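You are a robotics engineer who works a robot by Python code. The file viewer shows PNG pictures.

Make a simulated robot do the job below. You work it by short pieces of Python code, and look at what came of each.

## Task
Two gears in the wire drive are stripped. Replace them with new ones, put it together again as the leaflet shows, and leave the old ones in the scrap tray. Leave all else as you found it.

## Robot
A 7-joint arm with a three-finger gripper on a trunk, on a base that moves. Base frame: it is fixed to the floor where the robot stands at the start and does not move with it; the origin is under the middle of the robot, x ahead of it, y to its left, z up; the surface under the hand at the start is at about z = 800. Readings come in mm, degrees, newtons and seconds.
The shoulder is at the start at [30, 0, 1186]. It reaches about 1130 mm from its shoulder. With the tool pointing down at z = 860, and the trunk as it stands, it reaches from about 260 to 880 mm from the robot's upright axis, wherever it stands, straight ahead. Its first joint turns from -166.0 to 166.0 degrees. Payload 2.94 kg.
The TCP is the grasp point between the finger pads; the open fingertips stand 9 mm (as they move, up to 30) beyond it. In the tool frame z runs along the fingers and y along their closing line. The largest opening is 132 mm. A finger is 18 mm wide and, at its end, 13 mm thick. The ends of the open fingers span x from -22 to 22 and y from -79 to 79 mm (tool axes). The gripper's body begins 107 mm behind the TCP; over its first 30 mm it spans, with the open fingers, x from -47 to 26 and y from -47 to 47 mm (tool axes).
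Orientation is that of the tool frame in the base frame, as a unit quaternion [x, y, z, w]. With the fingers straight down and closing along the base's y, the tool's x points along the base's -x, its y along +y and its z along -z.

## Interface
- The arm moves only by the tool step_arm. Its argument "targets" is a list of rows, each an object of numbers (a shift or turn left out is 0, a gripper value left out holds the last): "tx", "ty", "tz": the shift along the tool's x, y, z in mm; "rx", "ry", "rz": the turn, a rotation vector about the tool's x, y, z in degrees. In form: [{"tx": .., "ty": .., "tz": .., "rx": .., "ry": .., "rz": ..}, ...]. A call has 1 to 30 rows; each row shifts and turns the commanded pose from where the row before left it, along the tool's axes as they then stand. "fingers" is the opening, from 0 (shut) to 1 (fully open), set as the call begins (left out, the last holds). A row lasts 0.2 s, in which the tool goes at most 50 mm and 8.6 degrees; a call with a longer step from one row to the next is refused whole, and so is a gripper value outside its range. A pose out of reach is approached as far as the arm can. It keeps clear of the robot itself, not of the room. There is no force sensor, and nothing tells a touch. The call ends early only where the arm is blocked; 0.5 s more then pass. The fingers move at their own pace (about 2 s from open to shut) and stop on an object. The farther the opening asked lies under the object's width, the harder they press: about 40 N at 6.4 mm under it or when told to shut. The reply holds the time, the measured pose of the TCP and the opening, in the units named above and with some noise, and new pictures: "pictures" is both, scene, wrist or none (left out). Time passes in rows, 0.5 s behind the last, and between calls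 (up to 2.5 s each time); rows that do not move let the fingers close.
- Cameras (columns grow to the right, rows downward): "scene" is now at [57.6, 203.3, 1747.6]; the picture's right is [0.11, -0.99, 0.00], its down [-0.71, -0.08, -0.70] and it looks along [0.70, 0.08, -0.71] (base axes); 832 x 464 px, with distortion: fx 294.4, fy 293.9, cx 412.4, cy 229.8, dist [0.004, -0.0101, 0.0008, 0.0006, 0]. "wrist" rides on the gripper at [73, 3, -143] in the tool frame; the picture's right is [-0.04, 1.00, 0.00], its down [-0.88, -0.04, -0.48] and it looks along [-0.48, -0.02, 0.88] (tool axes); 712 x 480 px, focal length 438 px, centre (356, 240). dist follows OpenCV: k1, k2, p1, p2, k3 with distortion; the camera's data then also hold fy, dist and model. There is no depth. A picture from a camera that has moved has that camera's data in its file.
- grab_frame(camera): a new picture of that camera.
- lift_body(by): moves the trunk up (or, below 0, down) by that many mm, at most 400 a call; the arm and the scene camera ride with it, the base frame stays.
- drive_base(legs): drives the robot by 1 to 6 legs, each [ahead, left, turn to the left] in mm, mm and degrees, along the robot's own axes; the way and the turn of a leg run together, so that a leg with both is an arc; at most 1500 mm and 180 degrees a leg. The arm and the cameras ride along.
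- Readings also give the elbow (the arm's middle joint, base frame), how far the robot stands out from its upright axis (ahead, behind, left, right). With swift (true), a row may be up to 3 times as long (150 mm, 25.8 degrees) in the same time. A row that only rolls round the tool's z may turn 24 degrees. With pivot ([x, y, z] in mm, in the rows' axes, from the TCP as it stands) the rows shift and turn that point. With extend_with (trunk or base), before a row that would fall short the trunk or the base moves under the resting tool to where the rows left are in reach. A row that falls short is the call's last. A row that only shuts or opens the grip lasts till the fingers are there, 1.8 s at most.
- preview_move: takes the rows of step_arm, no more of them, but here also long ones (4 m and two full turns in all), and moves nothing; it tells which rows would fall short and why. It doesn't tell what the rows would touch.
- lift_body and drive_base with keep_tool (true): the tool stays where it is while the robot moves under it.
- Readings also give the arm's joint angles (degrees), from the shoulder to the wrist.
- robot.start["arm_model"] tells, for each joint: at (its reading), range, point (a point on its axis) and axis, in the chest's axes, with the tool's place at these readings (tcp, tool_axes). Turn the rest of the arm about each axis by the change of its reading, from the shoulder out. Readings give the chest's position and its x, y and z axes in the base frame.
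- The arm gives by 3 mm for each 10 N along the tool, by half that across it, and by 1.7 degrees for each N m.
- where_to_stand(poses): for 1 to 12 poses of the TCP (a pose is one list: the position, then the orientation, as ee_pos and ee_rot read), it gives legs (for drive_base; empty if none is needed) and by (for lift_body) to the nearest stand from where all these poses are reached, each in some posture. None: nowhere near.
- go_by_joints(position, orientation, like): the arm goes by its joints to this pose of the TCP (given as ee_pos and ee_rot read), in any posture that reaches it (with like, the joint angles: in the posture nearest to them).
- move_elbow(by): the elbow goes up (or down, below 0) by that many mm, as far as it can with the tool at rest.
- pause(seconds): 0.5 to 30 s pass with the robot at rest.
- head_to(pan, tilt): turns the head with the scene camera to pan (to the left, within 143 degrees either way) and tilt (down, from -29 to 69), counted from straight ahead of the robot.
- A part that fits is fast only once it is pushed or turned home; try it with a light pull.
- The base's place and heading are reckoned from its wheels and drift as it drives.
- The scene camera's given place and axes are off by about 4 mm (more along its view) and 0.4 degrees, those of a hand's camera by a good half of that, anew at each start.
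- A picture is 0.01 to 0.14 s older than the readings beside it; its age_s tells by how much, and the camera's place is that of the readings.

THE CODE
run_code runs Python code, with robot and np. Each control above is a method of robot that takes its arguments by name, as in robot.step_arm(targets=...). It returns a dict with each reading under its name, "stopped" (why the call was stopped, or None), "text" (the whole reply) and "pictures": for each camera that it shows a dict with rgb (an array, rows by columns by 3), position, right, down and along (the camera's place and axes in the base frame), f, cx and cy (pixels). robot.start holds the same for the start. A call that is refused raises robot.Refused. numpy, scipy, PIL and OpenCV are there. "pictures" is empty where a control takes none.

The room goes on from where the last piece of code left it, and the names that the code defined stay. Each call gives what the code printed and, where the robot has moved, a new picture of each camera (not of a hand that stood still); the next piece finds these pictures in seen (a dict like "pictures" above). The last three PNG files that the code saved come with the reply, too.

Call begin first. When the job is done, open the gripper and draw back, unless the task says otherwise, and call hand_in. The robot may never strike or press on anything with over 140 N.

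Request:
begin()

```text
The code runs in /workdir/runs/start0.
clock: 0.0
ee_pos: [470.1, 200.2, 1089.6]
ee_rot: [0.001, 1.0, -0.001, -0.002]
width: 132.0
joint angles: [-24.5, 3.0, 20.2, 107.4, 0.0, 49.3, 24.4]
elbow: [156.1, 57.3, 1597.7]
trunk travel left (down, up): [-250.0, 290.0]
robot x, y, heading: [-0.6, 0.4, -0.3]
stands out: [534.0, 270.0, 289.0, 270.0]
chest position: [4.7, 3.1, 1185.2]
chest axes: [[1.0, 0.0, -0.0034], [0.0, 1.0, -0.0023], [0.0034, 0.0023, 1.0]]
head pan, tilt: [6.5, 45.1]
at 0 s; pictures: scene, wrist
```

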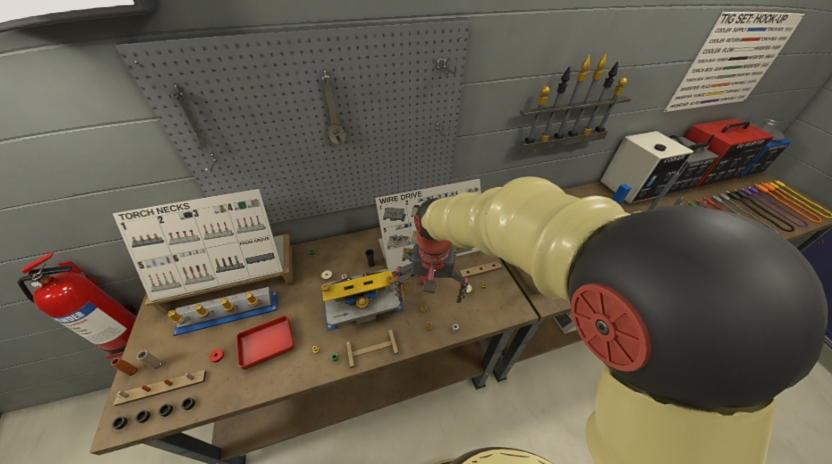

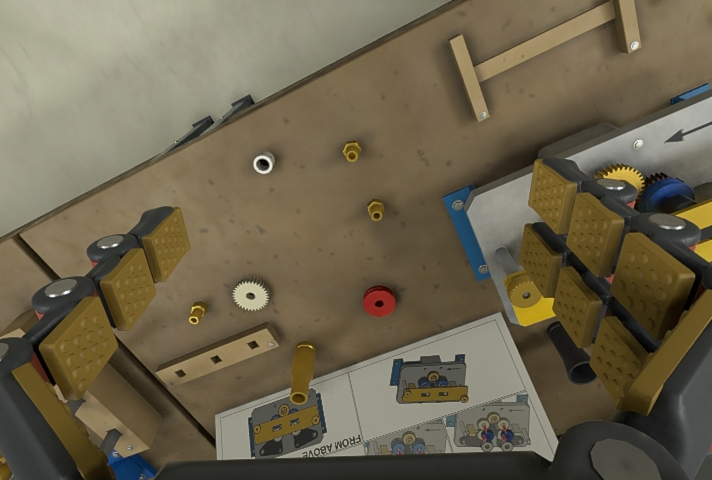

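```python
import numpy as np, cv2, json
from PIL import Image
s=robot.start
for k,v in s.items():
    if k!='pictures': print(k, v)
for k,p in s['pictures'].items():
    print(k,{a:(b if a!='rgb' else b.shape) for a,b in p.items()})
im=Image.fromarray(s['pictures']['scene']['rgb'])
im.crop((200,150,560,400)).resize((1440,1000),Image.LANCZOS).save('a.png')
```

```text
stopped None
text clock: 0.0
ee_pos: [470.1, 200.2, 1089.6]
ee_rot: [0.001, 1.0, -0.001, -0.002]
width: 132.0
joint angles: [-24.5, 3.0, 20.2, 107.4, 0.0, 49.3, 24.4]
elbow: [156.1, 57.3, 1597.7]
trunk travel left (down, up): [-250.0, 290.0]
robot x, y, heading: [-0.6, 0.4, -0.3]
stands out: [534.0, 270.0, 289.0, 270.0]
chest position: [4.7, 3.1, 1185.2]
chest axes: [[1.0, 0.0, -0.0034], [0.0, 1.0, -0.0023], [0.0034, 0.0023, 1.0]]
head pan, tilt: [6.5, 45.1]
clock 0.0
ee_pos [470.1, 200.2, 1089.6]
ee_rot [0.001, 1.0, -0.001, -0.002]
width 132.0
joint angles [-24.5, 3.0, 20.2, 107.4, 0.0, 49.3, 24.4]
elbow [156.1, 57.3, 1597.7]
trunk travel left (down, up) [-250.0, 290.0]
robot x, y, heading [-0.6, 0.4, -0.3]
stands out [534.0, 270.0, 289.0, 270.0]
chest position [4.7, 3.1, 1185.2]
chest axes [[1.0, 0.0, -0.0034], [0.0, 1.0, -0.0023], [0.0034, 0.0023, 1.0]]
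head pan, tilt [6.5, 45.1]
arm_model {'at': [-24.46, 2.98, 20.16, 107.42, 0.01, 49.29, 24.45], 'range': [[-164.0, 164.0], [-84.0, 118.0], [-26.0, 95.0], [2.0, 147.0], [-164.0, 164.0], [-115.0, 115.0], [-172.0, 172.0]], 'point': [[26.5, -2.3, -176.8], [25.9, -2.7, 1.2], [35.7, 1.6, 224.5], [149.8, 53.4, 414.3], [266.0, 106.2, 360.5], [460.7, 194.9, 178.9], [461.2, 195.2, 108.9]], 'axis': [[0.0034, 0.0023, -1.0], [-0.414, 0.9103, 0.0007], [-0.414, 0.9103, 0.0007], [-0.414, 0.9103, 0.0007], [0.6939, 0.316, -0.6471], [-0.4139, 0.9103, 0.0008], [0.0059, 0.0035, -1.0]], 'slides': [False, False, False, False, False, False, False], 'tcp': [462.3, 195.9, -89.1], 'tool_axes': [[-1.0, -0.0001, -0.0059], [-0.0001, 1.0, 0.0035], [0.0059, 0.0035, -1.0]]}
scene {'position': array([  57.6,  203.3, 1747.6]), 'right': array([ 0.1133, -0.9936,  0.0019]), 'down': array([-0.7062, -0.0819, -0.7033]), 'along': array([ 0.6989,  0.0784, -0.7109]), 'f': 294.4, 'cx': 412.4, 'cy': 229.8, 'fy': 293.9, 'dist': array([ 0.004 , -0.0101,  0.0008,  0.0006,  0.    ]), 'model': 'radial', 'age_s': 0.09, 'rgb': (464, 832, 3)}
wrist {'position': array([ 398.3,  203.9, 1235.9]), 'right': array([ 4.240e-02,  9.991e-01, -7.000e-04]), 'down': array([ 0.88  , -0.037 ,  0.4736]), 'along': array([ 0.4731, -0.0207, -0.8808]), 'f': 438.1, 'cx': 356.0, 'cy': 240.0, 'age_s': 0.091, 'rgb': (480, 712, 3)}
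at 0 s; pictures: a.png
```

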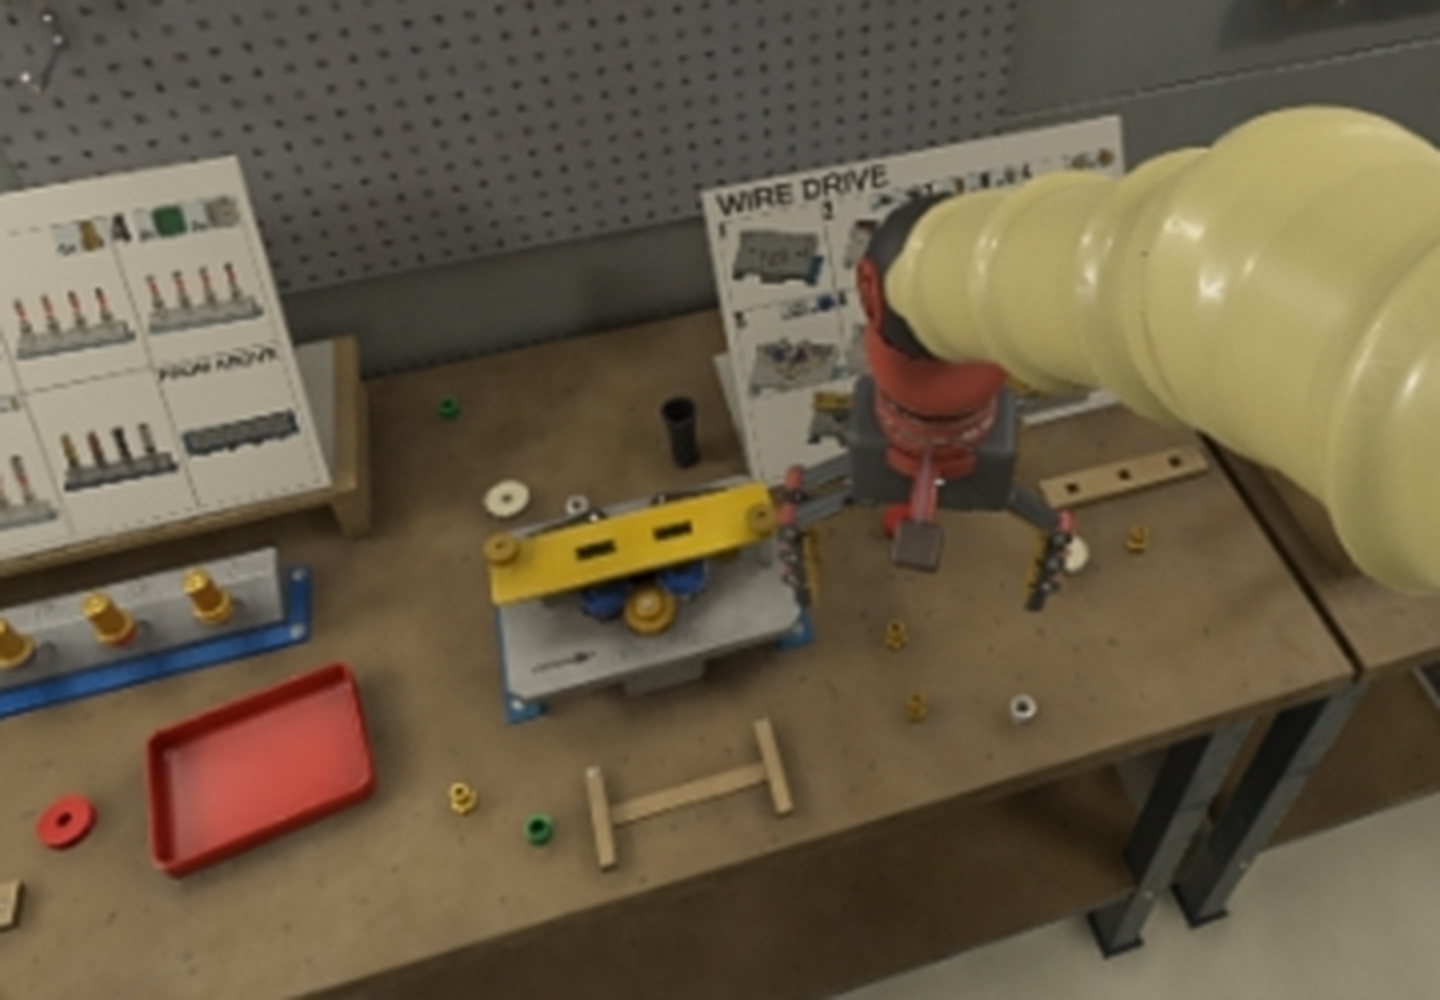

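```python
from scipy.spatial.transform import Rotation as Rot
import pickle
ST={'r':robot.start}
def upd(r):
    ST['r']=r; return r
def pose():
    r=ST['r']; return np.array(r['ee_pos'],float), Rot.from_quat(r['ee_rot'])
def ray(p,u,v):
    if 'dist' in p and p.get('dist') is not None:
        K=np.array([[p['f'],0,p['cx']],[0,p.get('fy',p['f']),p['cy']],[0,0,1]])
        x,y=cv2.undistortPoints(np.array([[[u,v]]],float),K,np.array(p['dist'],float))[0,0]
    else:
        x=(u-p['cx'])/p['f']; y=(v-p['cy'])/p['f']
    d=np.array(p['along'])+x*np.array(p['right'])+y*np.array(p['down'])
    return np.array(p['position'],float), d/np.linalg.norm(d)
def onz(p,u,v,z):
    o,d=ray(p,u,v); return o+d*(z-o[2])/d[2]
def proj(p,X):
    X=np.atleast_2d(np.array(X,float))-p['position']
    c=np.stack([X@p['right'],X@p['down'],X@p['along']],1)
    if 'dist' in p and p.get('dist') is not None:
        K=np.array([[p['f'],0,p['cx']],[0,p.get('fy',p['f']),p['cy']],[0,0,1]])
        return cv2.projectPoints(c,np.zeros(3),np.zeros(3),K,np.array(p['dist'],float))[0][:,0]
    return np.stack([p['cx']+p['f']*c[:,0]/c[:,2],p['cy']+p['f']*c[:,1]/c[:,2]],1)
def tri(obs):
    A=np.zeros((3,3));b=np.zeros(3);rs=[]
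    for p,u,v in obs:
        o,d=ray(p,u,v);M=np.eye(3)-np.outer(d,d);A+=M;b+=M@o;rs.append((o,M))
    X=np.linalg.solve(A,b)
    return X,[round(float(np.linalg.norm(M@(X-o))),2) for o,M in rs]
np.set_printoptions(precision=1,suppress=True)
S0=robot.start['pictures']['scene'];W0=robot.start['pictures']['wrist']
print(tri([(S0,455.5,327),(W0,263,162)]))
print(tri([(S0,429,326.5),(W0,352,152)]))
print(tri([(S0,484.5,285),(W0,197,313)]))
for n,(u,v) in dict(edgeL=(92,454),edgeR=(538,319),tray=(265,342),gear1=(326.5,274.5),leafBL=(388,270),drive=(362,302),rest=(372,348)).items():
    print(n,onz(S0,u,v,800))
```

```text
(array([524.7, 111.4, 836.2]), [1.42, 1.42])
(array([524.6, 196.6, 818.5]), [2.32, 2.32])
(array([703.2,   7.6, 831.9]), [0.25, 0.25])
edgeL [  71.7 1048.9  800. ]
edgeR [ 605.  -176.1  800. ]
tray [418.  730.1 800. ]
gear1 [704.3 615.4 800. ]
leafBL [753.7 378.9 800. ]
drive [600.2 448.1 800. ]
rest [438.8 376.7 800. ]
at 0 s; pictures: none, as the robot has not moved
```

```python
r=upd(robot.drive_base(legs=[[0,0,23.8],[110,170,0]]))
print(r['text'])
```

```text
clock: 3.2
ee_pos: [383.7, 567.9, 1091.2]
ee_rot: [-0.203, 0.979, -0.002, -0.002]
width: 132.0
joint angles: [-24.5, 3.2, 20.1, 107.2, -0.1, 49.5, 24.5]
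elbow: [155.0, 308.8, 1597.9]
trunk travel left (down, up): [-250.0, 290.0]
robot x, y, heading: [31.8, 199.2, 23.8]
stands out: [536.0, 287.0, 291.0, 273.0]
chest position: [35.6, 199.7, 1185.9]
chest axes: [[0.917, 0.3989, -0.004], [-0.3989, 0.917, -0.003], [0.0025, 0.0044, 1.0]]
head pan, tilt: [6.5, 45.1]
at 3 s; pictures: scene, wrist
```

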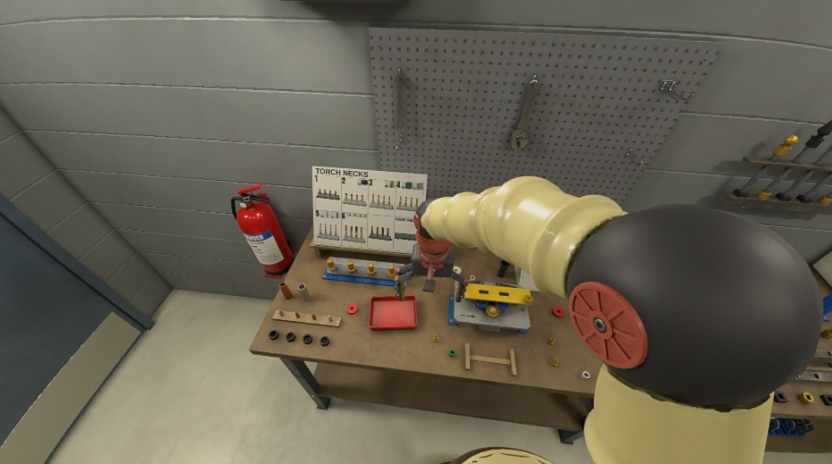

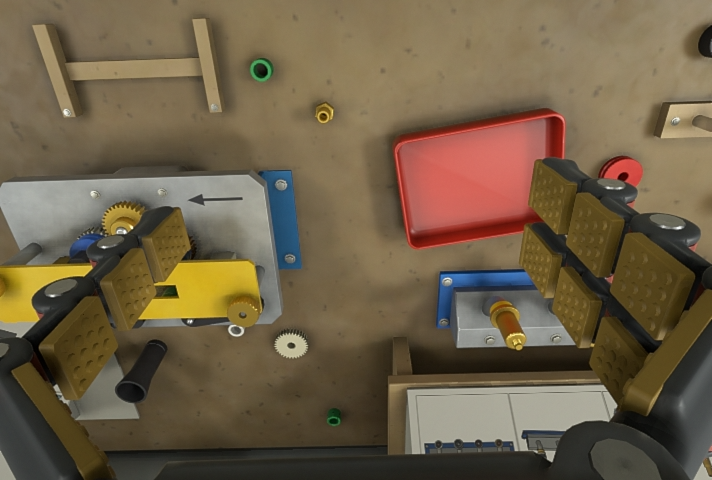

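```python
H=np.radians(23.8); O=np.array([31.8,199.2,0.])
RB=Rot.from_rotvec([0,0,H])
def toB(p): return RB.inv().apply(np.array(p,float)-O)
def toW(p): return RB.apply(np.array(p,float))+O
RD=Rot.from_quat([0,1,0,0])
def ori(yaw=0,pitch=0,roll=0):
    # bench-frame orientation: tool down, pitch>0 tips the fingers forward(+X at yaw 0), yaw about vertical
    return Rot.from_euler('z',yaw,degrees=True)*Rot.from_euler('y',-pitch,degrees=True)*Rot.from_euler('x',roll,degrees=True)*RD
def poseB():
    p,R=pose(); return toB(p),RB.inv()*R
def camB(p):
    q=dict(p); q['position']=toB(p['position'])
    for k in('right','down','along'): q[k]=RB.inv().apply(np.array(p[k],float))
    return q
def rows_between(p0,R0,p1,R1,v=40,w=7,nmin=1):
    rv=(R0.inv()*R1).as_rotvec()
    n=int(max(nmin,np.ceil(np.linalg.norm(p1-p0)/v),np.ceil(np.degrees(np.linalg.norm(rv))/w)))
    rows=[]
    for i in range(n):
        Ri=R0*Rot.from_rotvec(rv*i/n)
        t=Ri.inv().apply((p1-p0)/n); a=np.degrees(rv/n)
        rows.append(dict(tx=float(t[0]),ty=float(t[1]),tz=float(t[2]),rx=float(a[0]),ry=float(a[1]),rz=float(a[2])))
    return rows
def send(rows,**kw):
    for i in range(0,len(rows),30):
        r=upd(robot.step_arm(targets=rows[i:i+30],**kw))
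        if r['stopped']:
            print('STOPPED',r['stopped']); break
    return r
def show():
    p,R=poseB(); r=ST['r']
    e=(R*RD.inv()).as_euler('ZYX',degrees=True)
    print('t',r['clock'],'pos',p,'yaw,pitch,roll',np.array([e[0],-e[1],e[2]]),'w',r['width'],'q',r['joint angles'])
def go(p,R=None,v=40,w=7,fix=0,quiet=False,**kw):
    p0,R0=poseB(); p=np.array(p,float)
    if R is None: R=R0
    r=send(rows_between(p0,R0,p,R,v,w),**kw)
    for i in range(fix):
        if r['stopped']: break
        p0,R0=poseB()
        r=send(rows_between(p0,R0,p,R,v,w))
    if not quiet: show()
    return r
PICS={}
def snap(name=None,cam='wrist'):
    r=robot.grab_frame(camera=cam)
    if 'ee_pos' in r: upd(r)
    p=camB(r['pictures'][cam])
    p['tcp']=poseB()
    if name: PICS[name]=p
    return p
def view(p,fn='a.png',box=None,s=2,rot=False):
    im=Image.fromarray(p['rgb'])
    if box: im=im.crop(box)
    im=im.resize((int(im.width*s),int(im.height*s)),Image.BICUBIC)
    if rot: im=im.rotate(180)
    im.save(fn)
S1=camB(seen['scene']);W1=camB(seen['wrist'])
show()
go([470,-100,1150],ori(0,0))
go([600,-280,1120],ori(0,20))
p=snap('leaf0'); view(p,rot=True)
```

```text
t 3.2 pos [ 470.8  195.3 1091.2] yaw,pitch,roll [-0.4 -0.3 -0.2] w 132.0 q [-24.5, 3.2, 20.1, 107.2, -0.1, 49.5, 24.5]
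t 6.0 pos [ 467.9 -101.6 1148.8] yaw,pitch,roll [ 0.2 -0.1  0.1] w 132.0 q [12.4, -3.8, 18.1, 109.7, 0.2, 55.9, -13.0]
t 8.4 pos [ 600.6 -278.5 1120.2] yaw,pitch,roll [-0.2 20.3 -0.1] w 132.0 q [29.6, 9.5, 20.6, 95.1, 16.3, 37.9, -41.3]
at 8 s; pictures: scene, wrist, a.png
```

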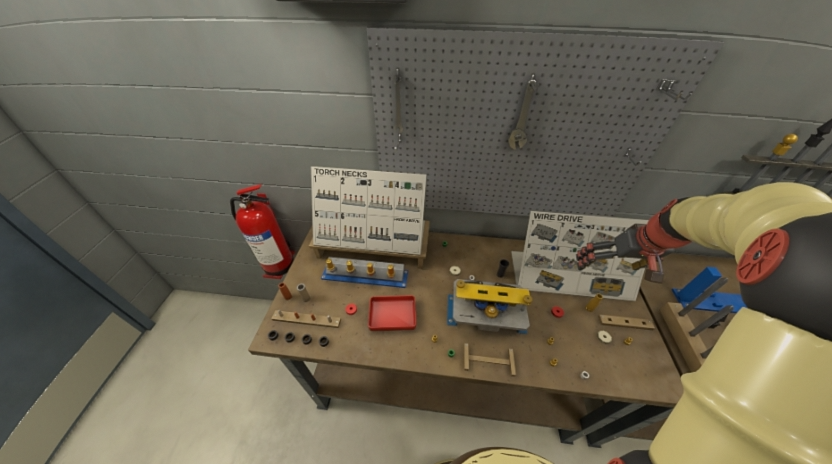

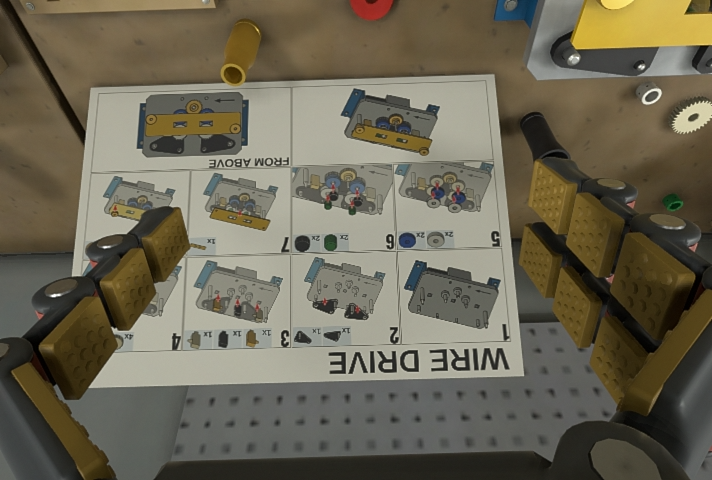

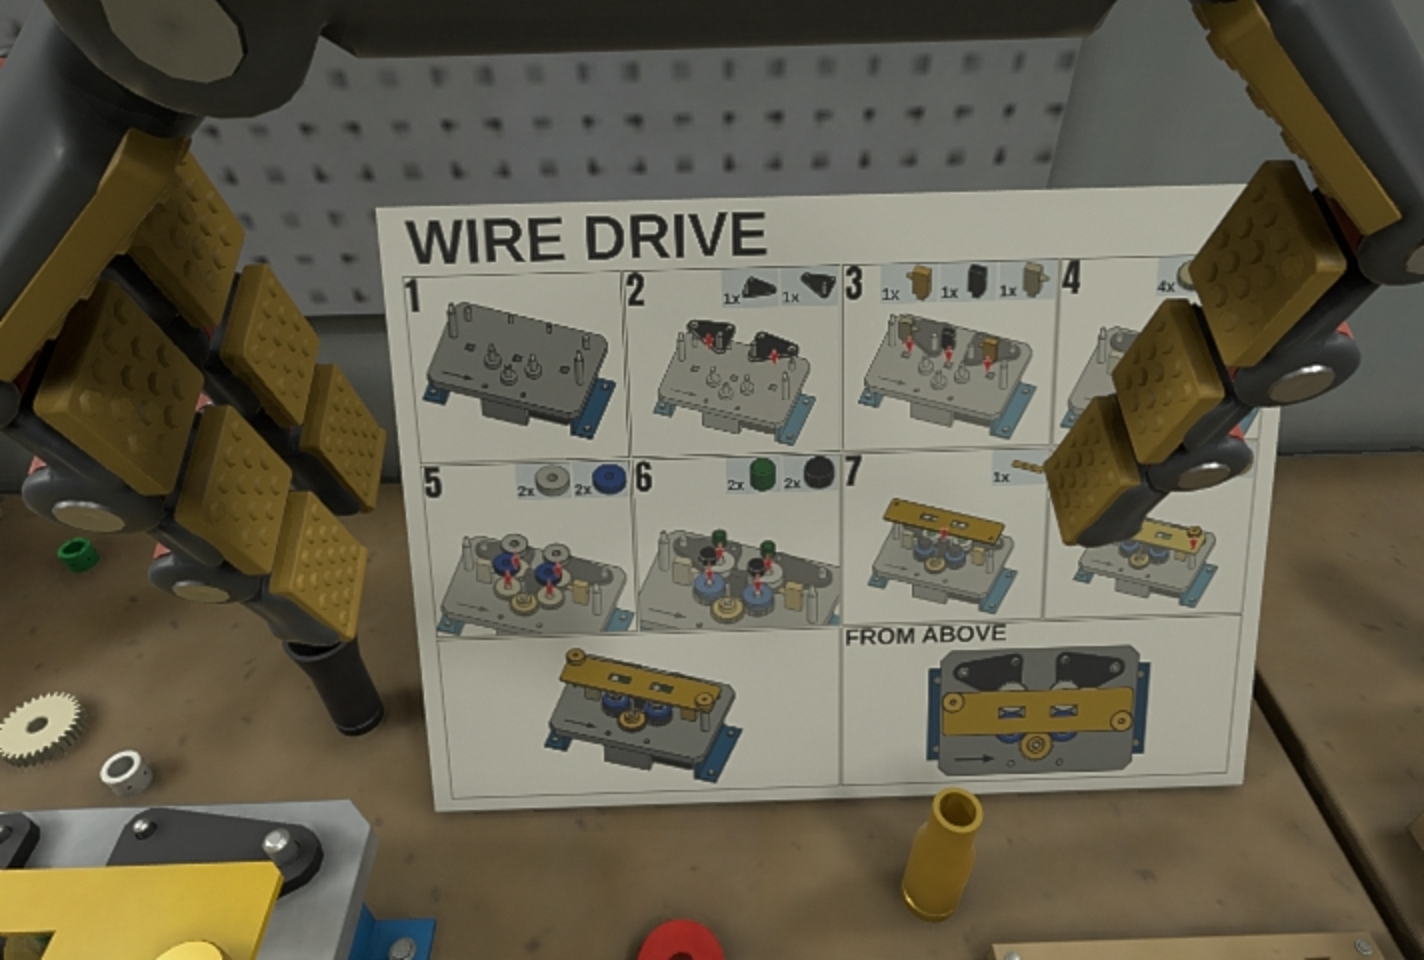

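```python
S2=camB(seen['scene']);W2=camB(seen['wrist']);PICS['S2']=S2
print('TL',tri([(S2,529.5,211.5),(W2,523.5,376)]))
print('BL',tri([(S2,518,291),(W2,494.5,74.5)]))
print('BR',tri([(S2,636,301),(W2,90.5,87.5)]))
print('gear1',tri([(S2,455.5,270.5),(W2,692,117),(W1,291,344)]))
print('nozzle gold top',tri([(S2,599.5,296.5),(W2,233,74)]))
print('black top',tri([(S2,503.5,262),(W1,131,393)]))
view(S2,'b.png',(400,200,700,400),5)
```

```text
TL (array([ 877.6, -133.8, 1055.3]), [2.51, 2.51])
BL (array([ 718.7, -134.8,  794.1]), [2.61, 2.61])
BR (array([ 713.9, -558.4,  798.8]), [2.57, 2.57])
gear1 (array([779. ,  97.8, 801.8]), [3.31, 0.9, 3.61])
nozzle gold top (array([ 672.9, -386.5,  864.6]), [1.7, 1.7])
black top (array([765.4, -67. , 891.3]), [4.16, 4.16])
at 8 s; pictures: b.png
```

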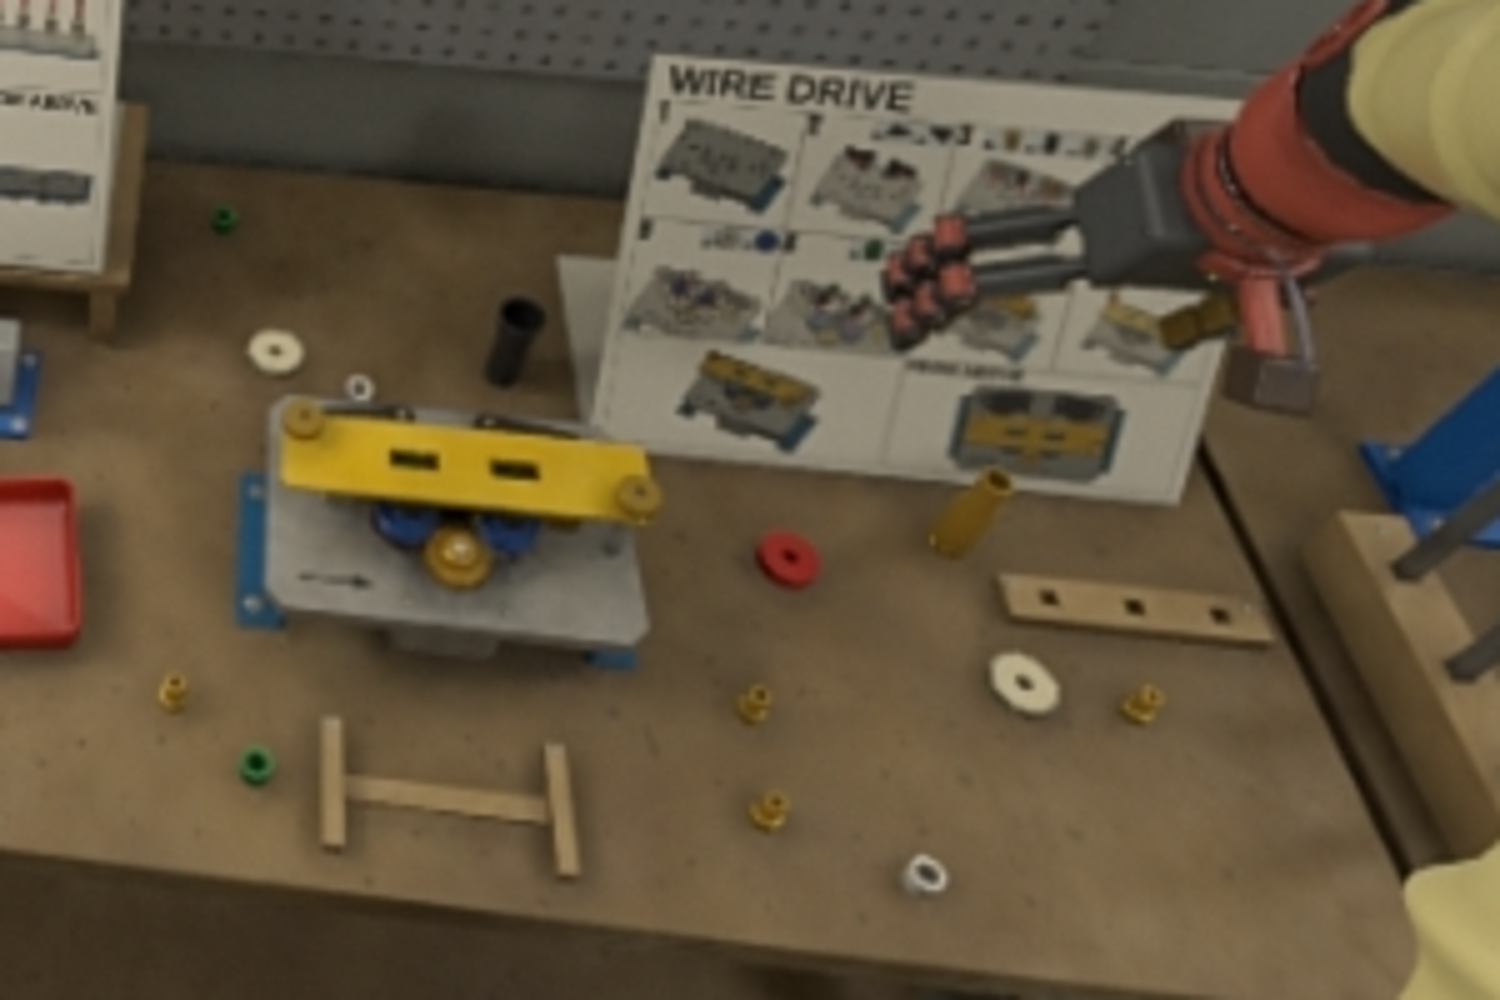

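```python
def leafpt(fr,Y,d):
    P=np.array([716,Y,797])+fr*np.array([161,0,258.])
    return P+d*np.array([-0.849,0,0.53])
R=ori(0,30)
go(leafpt(0.5,-245,70),R)
p=snap('l56'); view(p,'a.png',(170,20,540,440),3.5,True)
go(leafpt(0.66,-450,70),R)
p=snap('l34'); view(p,'b.png',(170,20,540,440),3.5,True)
go(leafpt(0.45,-450,70),R)
p=snap('l78'); view(p,'c.png',(170,20,540,440),3.5,True)
```

```text
t 10.2 pos [ 736.3 -246.2  964.6] yaw,pitch,roll [ 0.2 29.7 -0.2] w 132.0 q [22.5, 25.9, 30.3, 81.1, 37.6, 18.2, -56.3]
t 12.6 pos [ 764.4 -453.  1004.1] yaw,pitch,roll [ 0.2 30.1  0.1] w 132.0 q [36.6, 42.5, 19.4, 59.1, 29.9, 37.7, -57.5]
t 14.1 pos [ 730.9 -447.3  951.5] yaw,pitch,roll [-0.4 30.1  0. ] w 132.0 q [37.8, 40.2, 24.9, 63.5, 35.9, 31.7, -65.5]
at 14 s; pictures: scene, wrist, a.png, b.png, c.png
```

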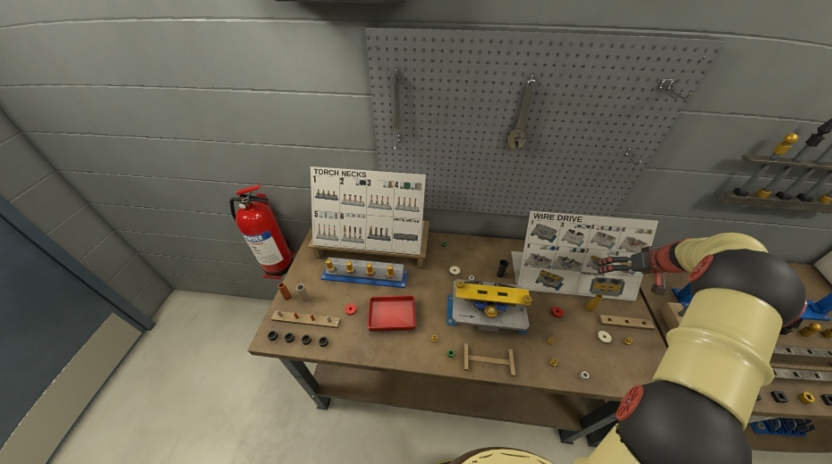

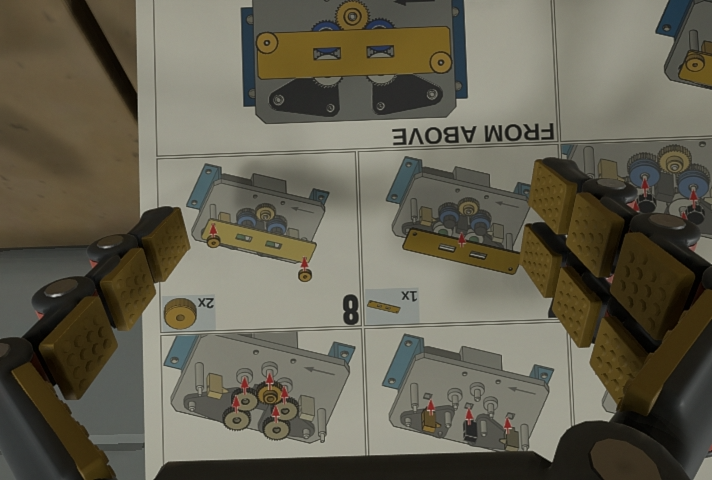

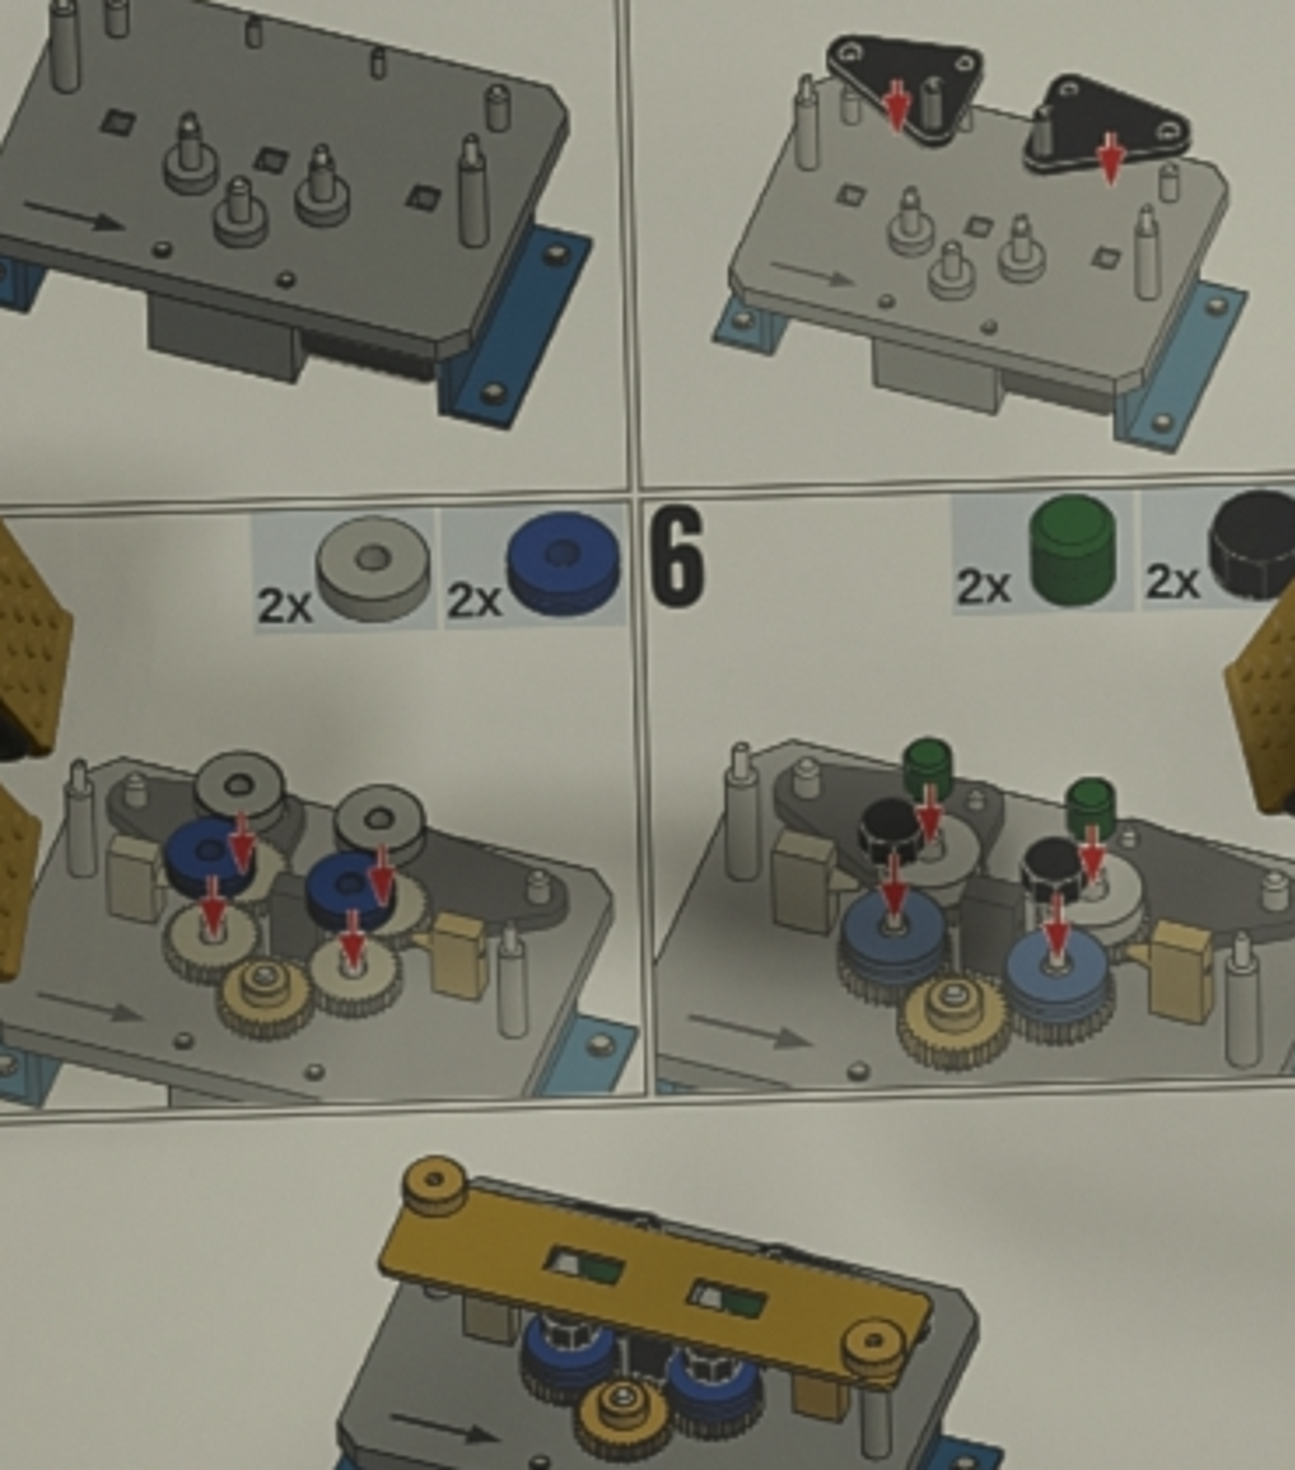

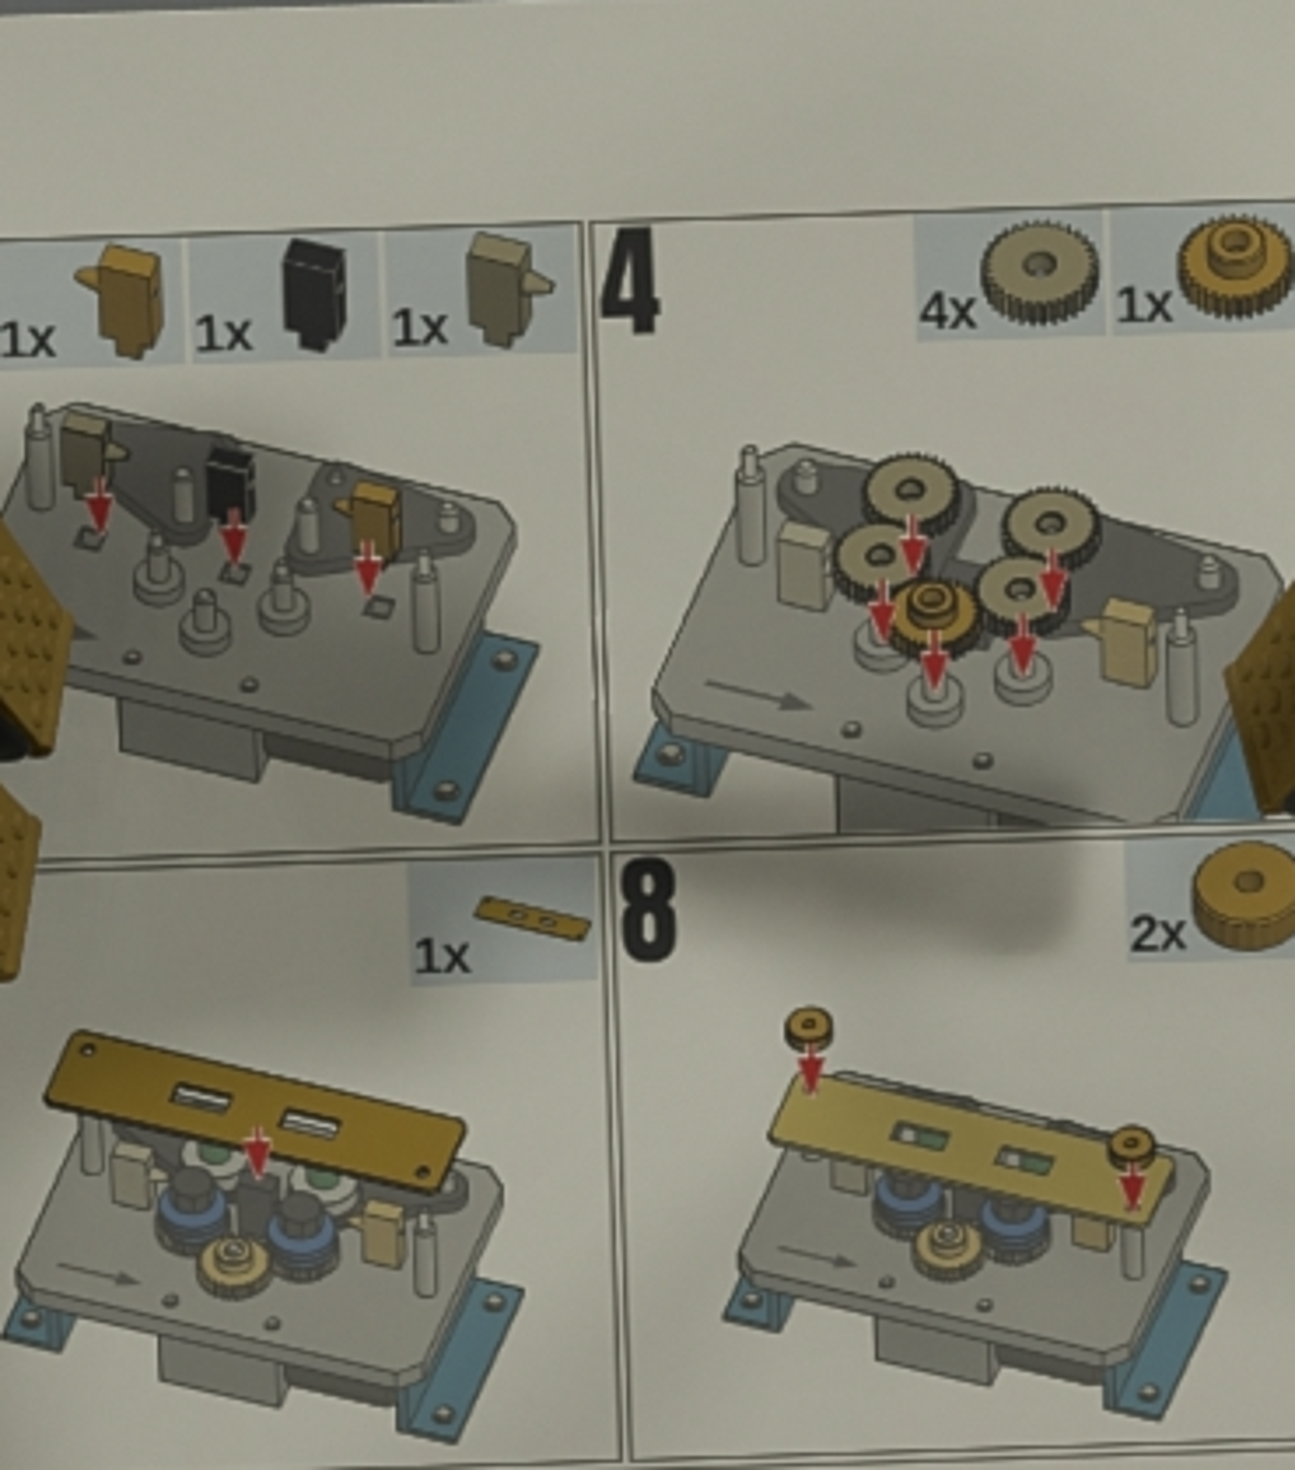

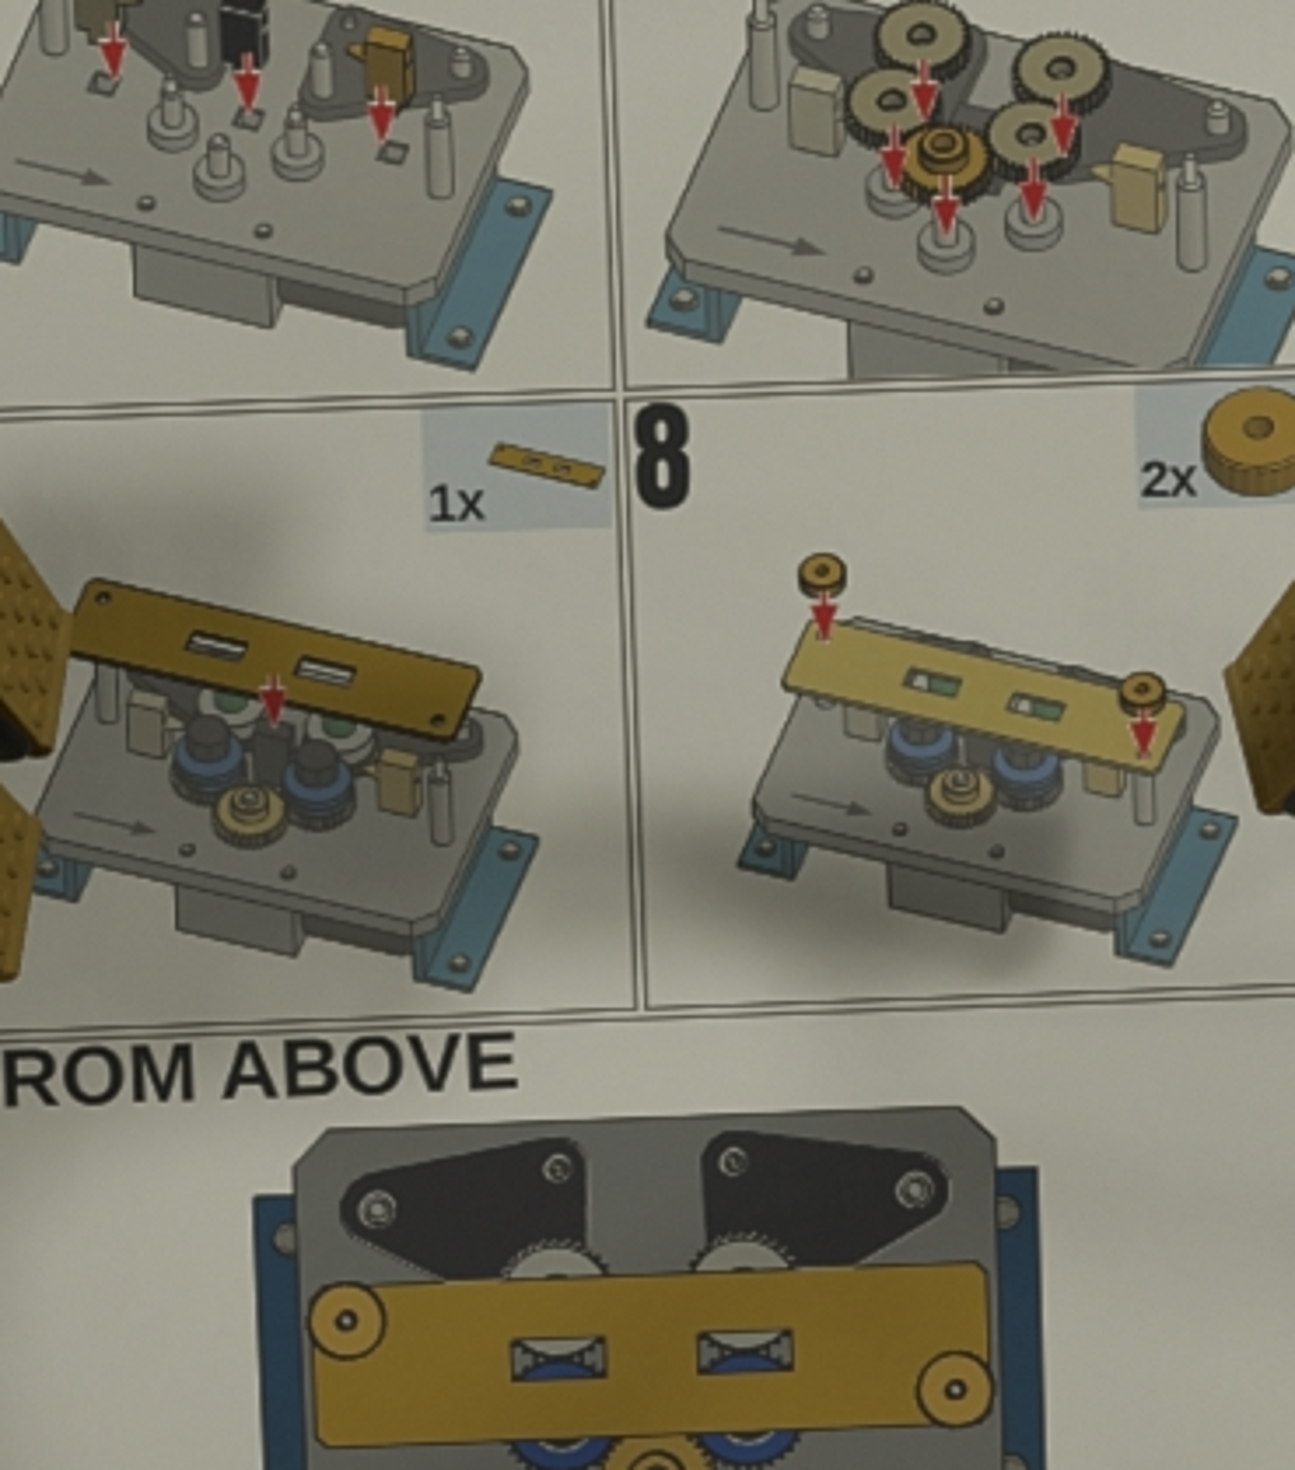

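```python
go([620,-400,1060],ori(0,20))
go([600,0,1080],ori(0,-25))
p=snap('top0'); view(p,'a.png',None,2,True)
go([600,0,1000],ori(0,0))
p=snap('d1'); view(p,'b.png',None,2,True)
go([560,0,960],ori(0,25))
p=snap('d2'); view(p,'c.png',None,2,True)
```

```text
t 15.8 pos [ 618.3 -400.8 1058.3] yaw,pitch,roll [ 0.1 20.  -0. ] w 132.0 q [38.3, 21.5, 23.9, 80.2, 19.6, 39.9, -52.4]
t 19.2 pos [ 601.6    3.  1080.6] yaw,pitch,roll [  0.1 -24.9   0.1] w 132.0 q [-0.9, 29.7, 16.8, 74.4, 0.3, 83.6, 0.4]
t 21.1 pos [ 597.6   -1.8 1000.3] yaw,pitch,roll [-0.1 -0.   0. ] w 132.0 q [-0.4, 16.0, 27.5, 92.5, 0.1, 43.7, 0.2]
t 22.5 pos [560.7   0.5 957.5] yaw,pitch,roll [-0.  24.8 -0. ] w 132.0 q [-0.8, 1.5, 40.9, 110.3, -4.7, 2.1, 5.2]
at 23 s; pictures: scene, wrist, a.png, b.png, c.png
```

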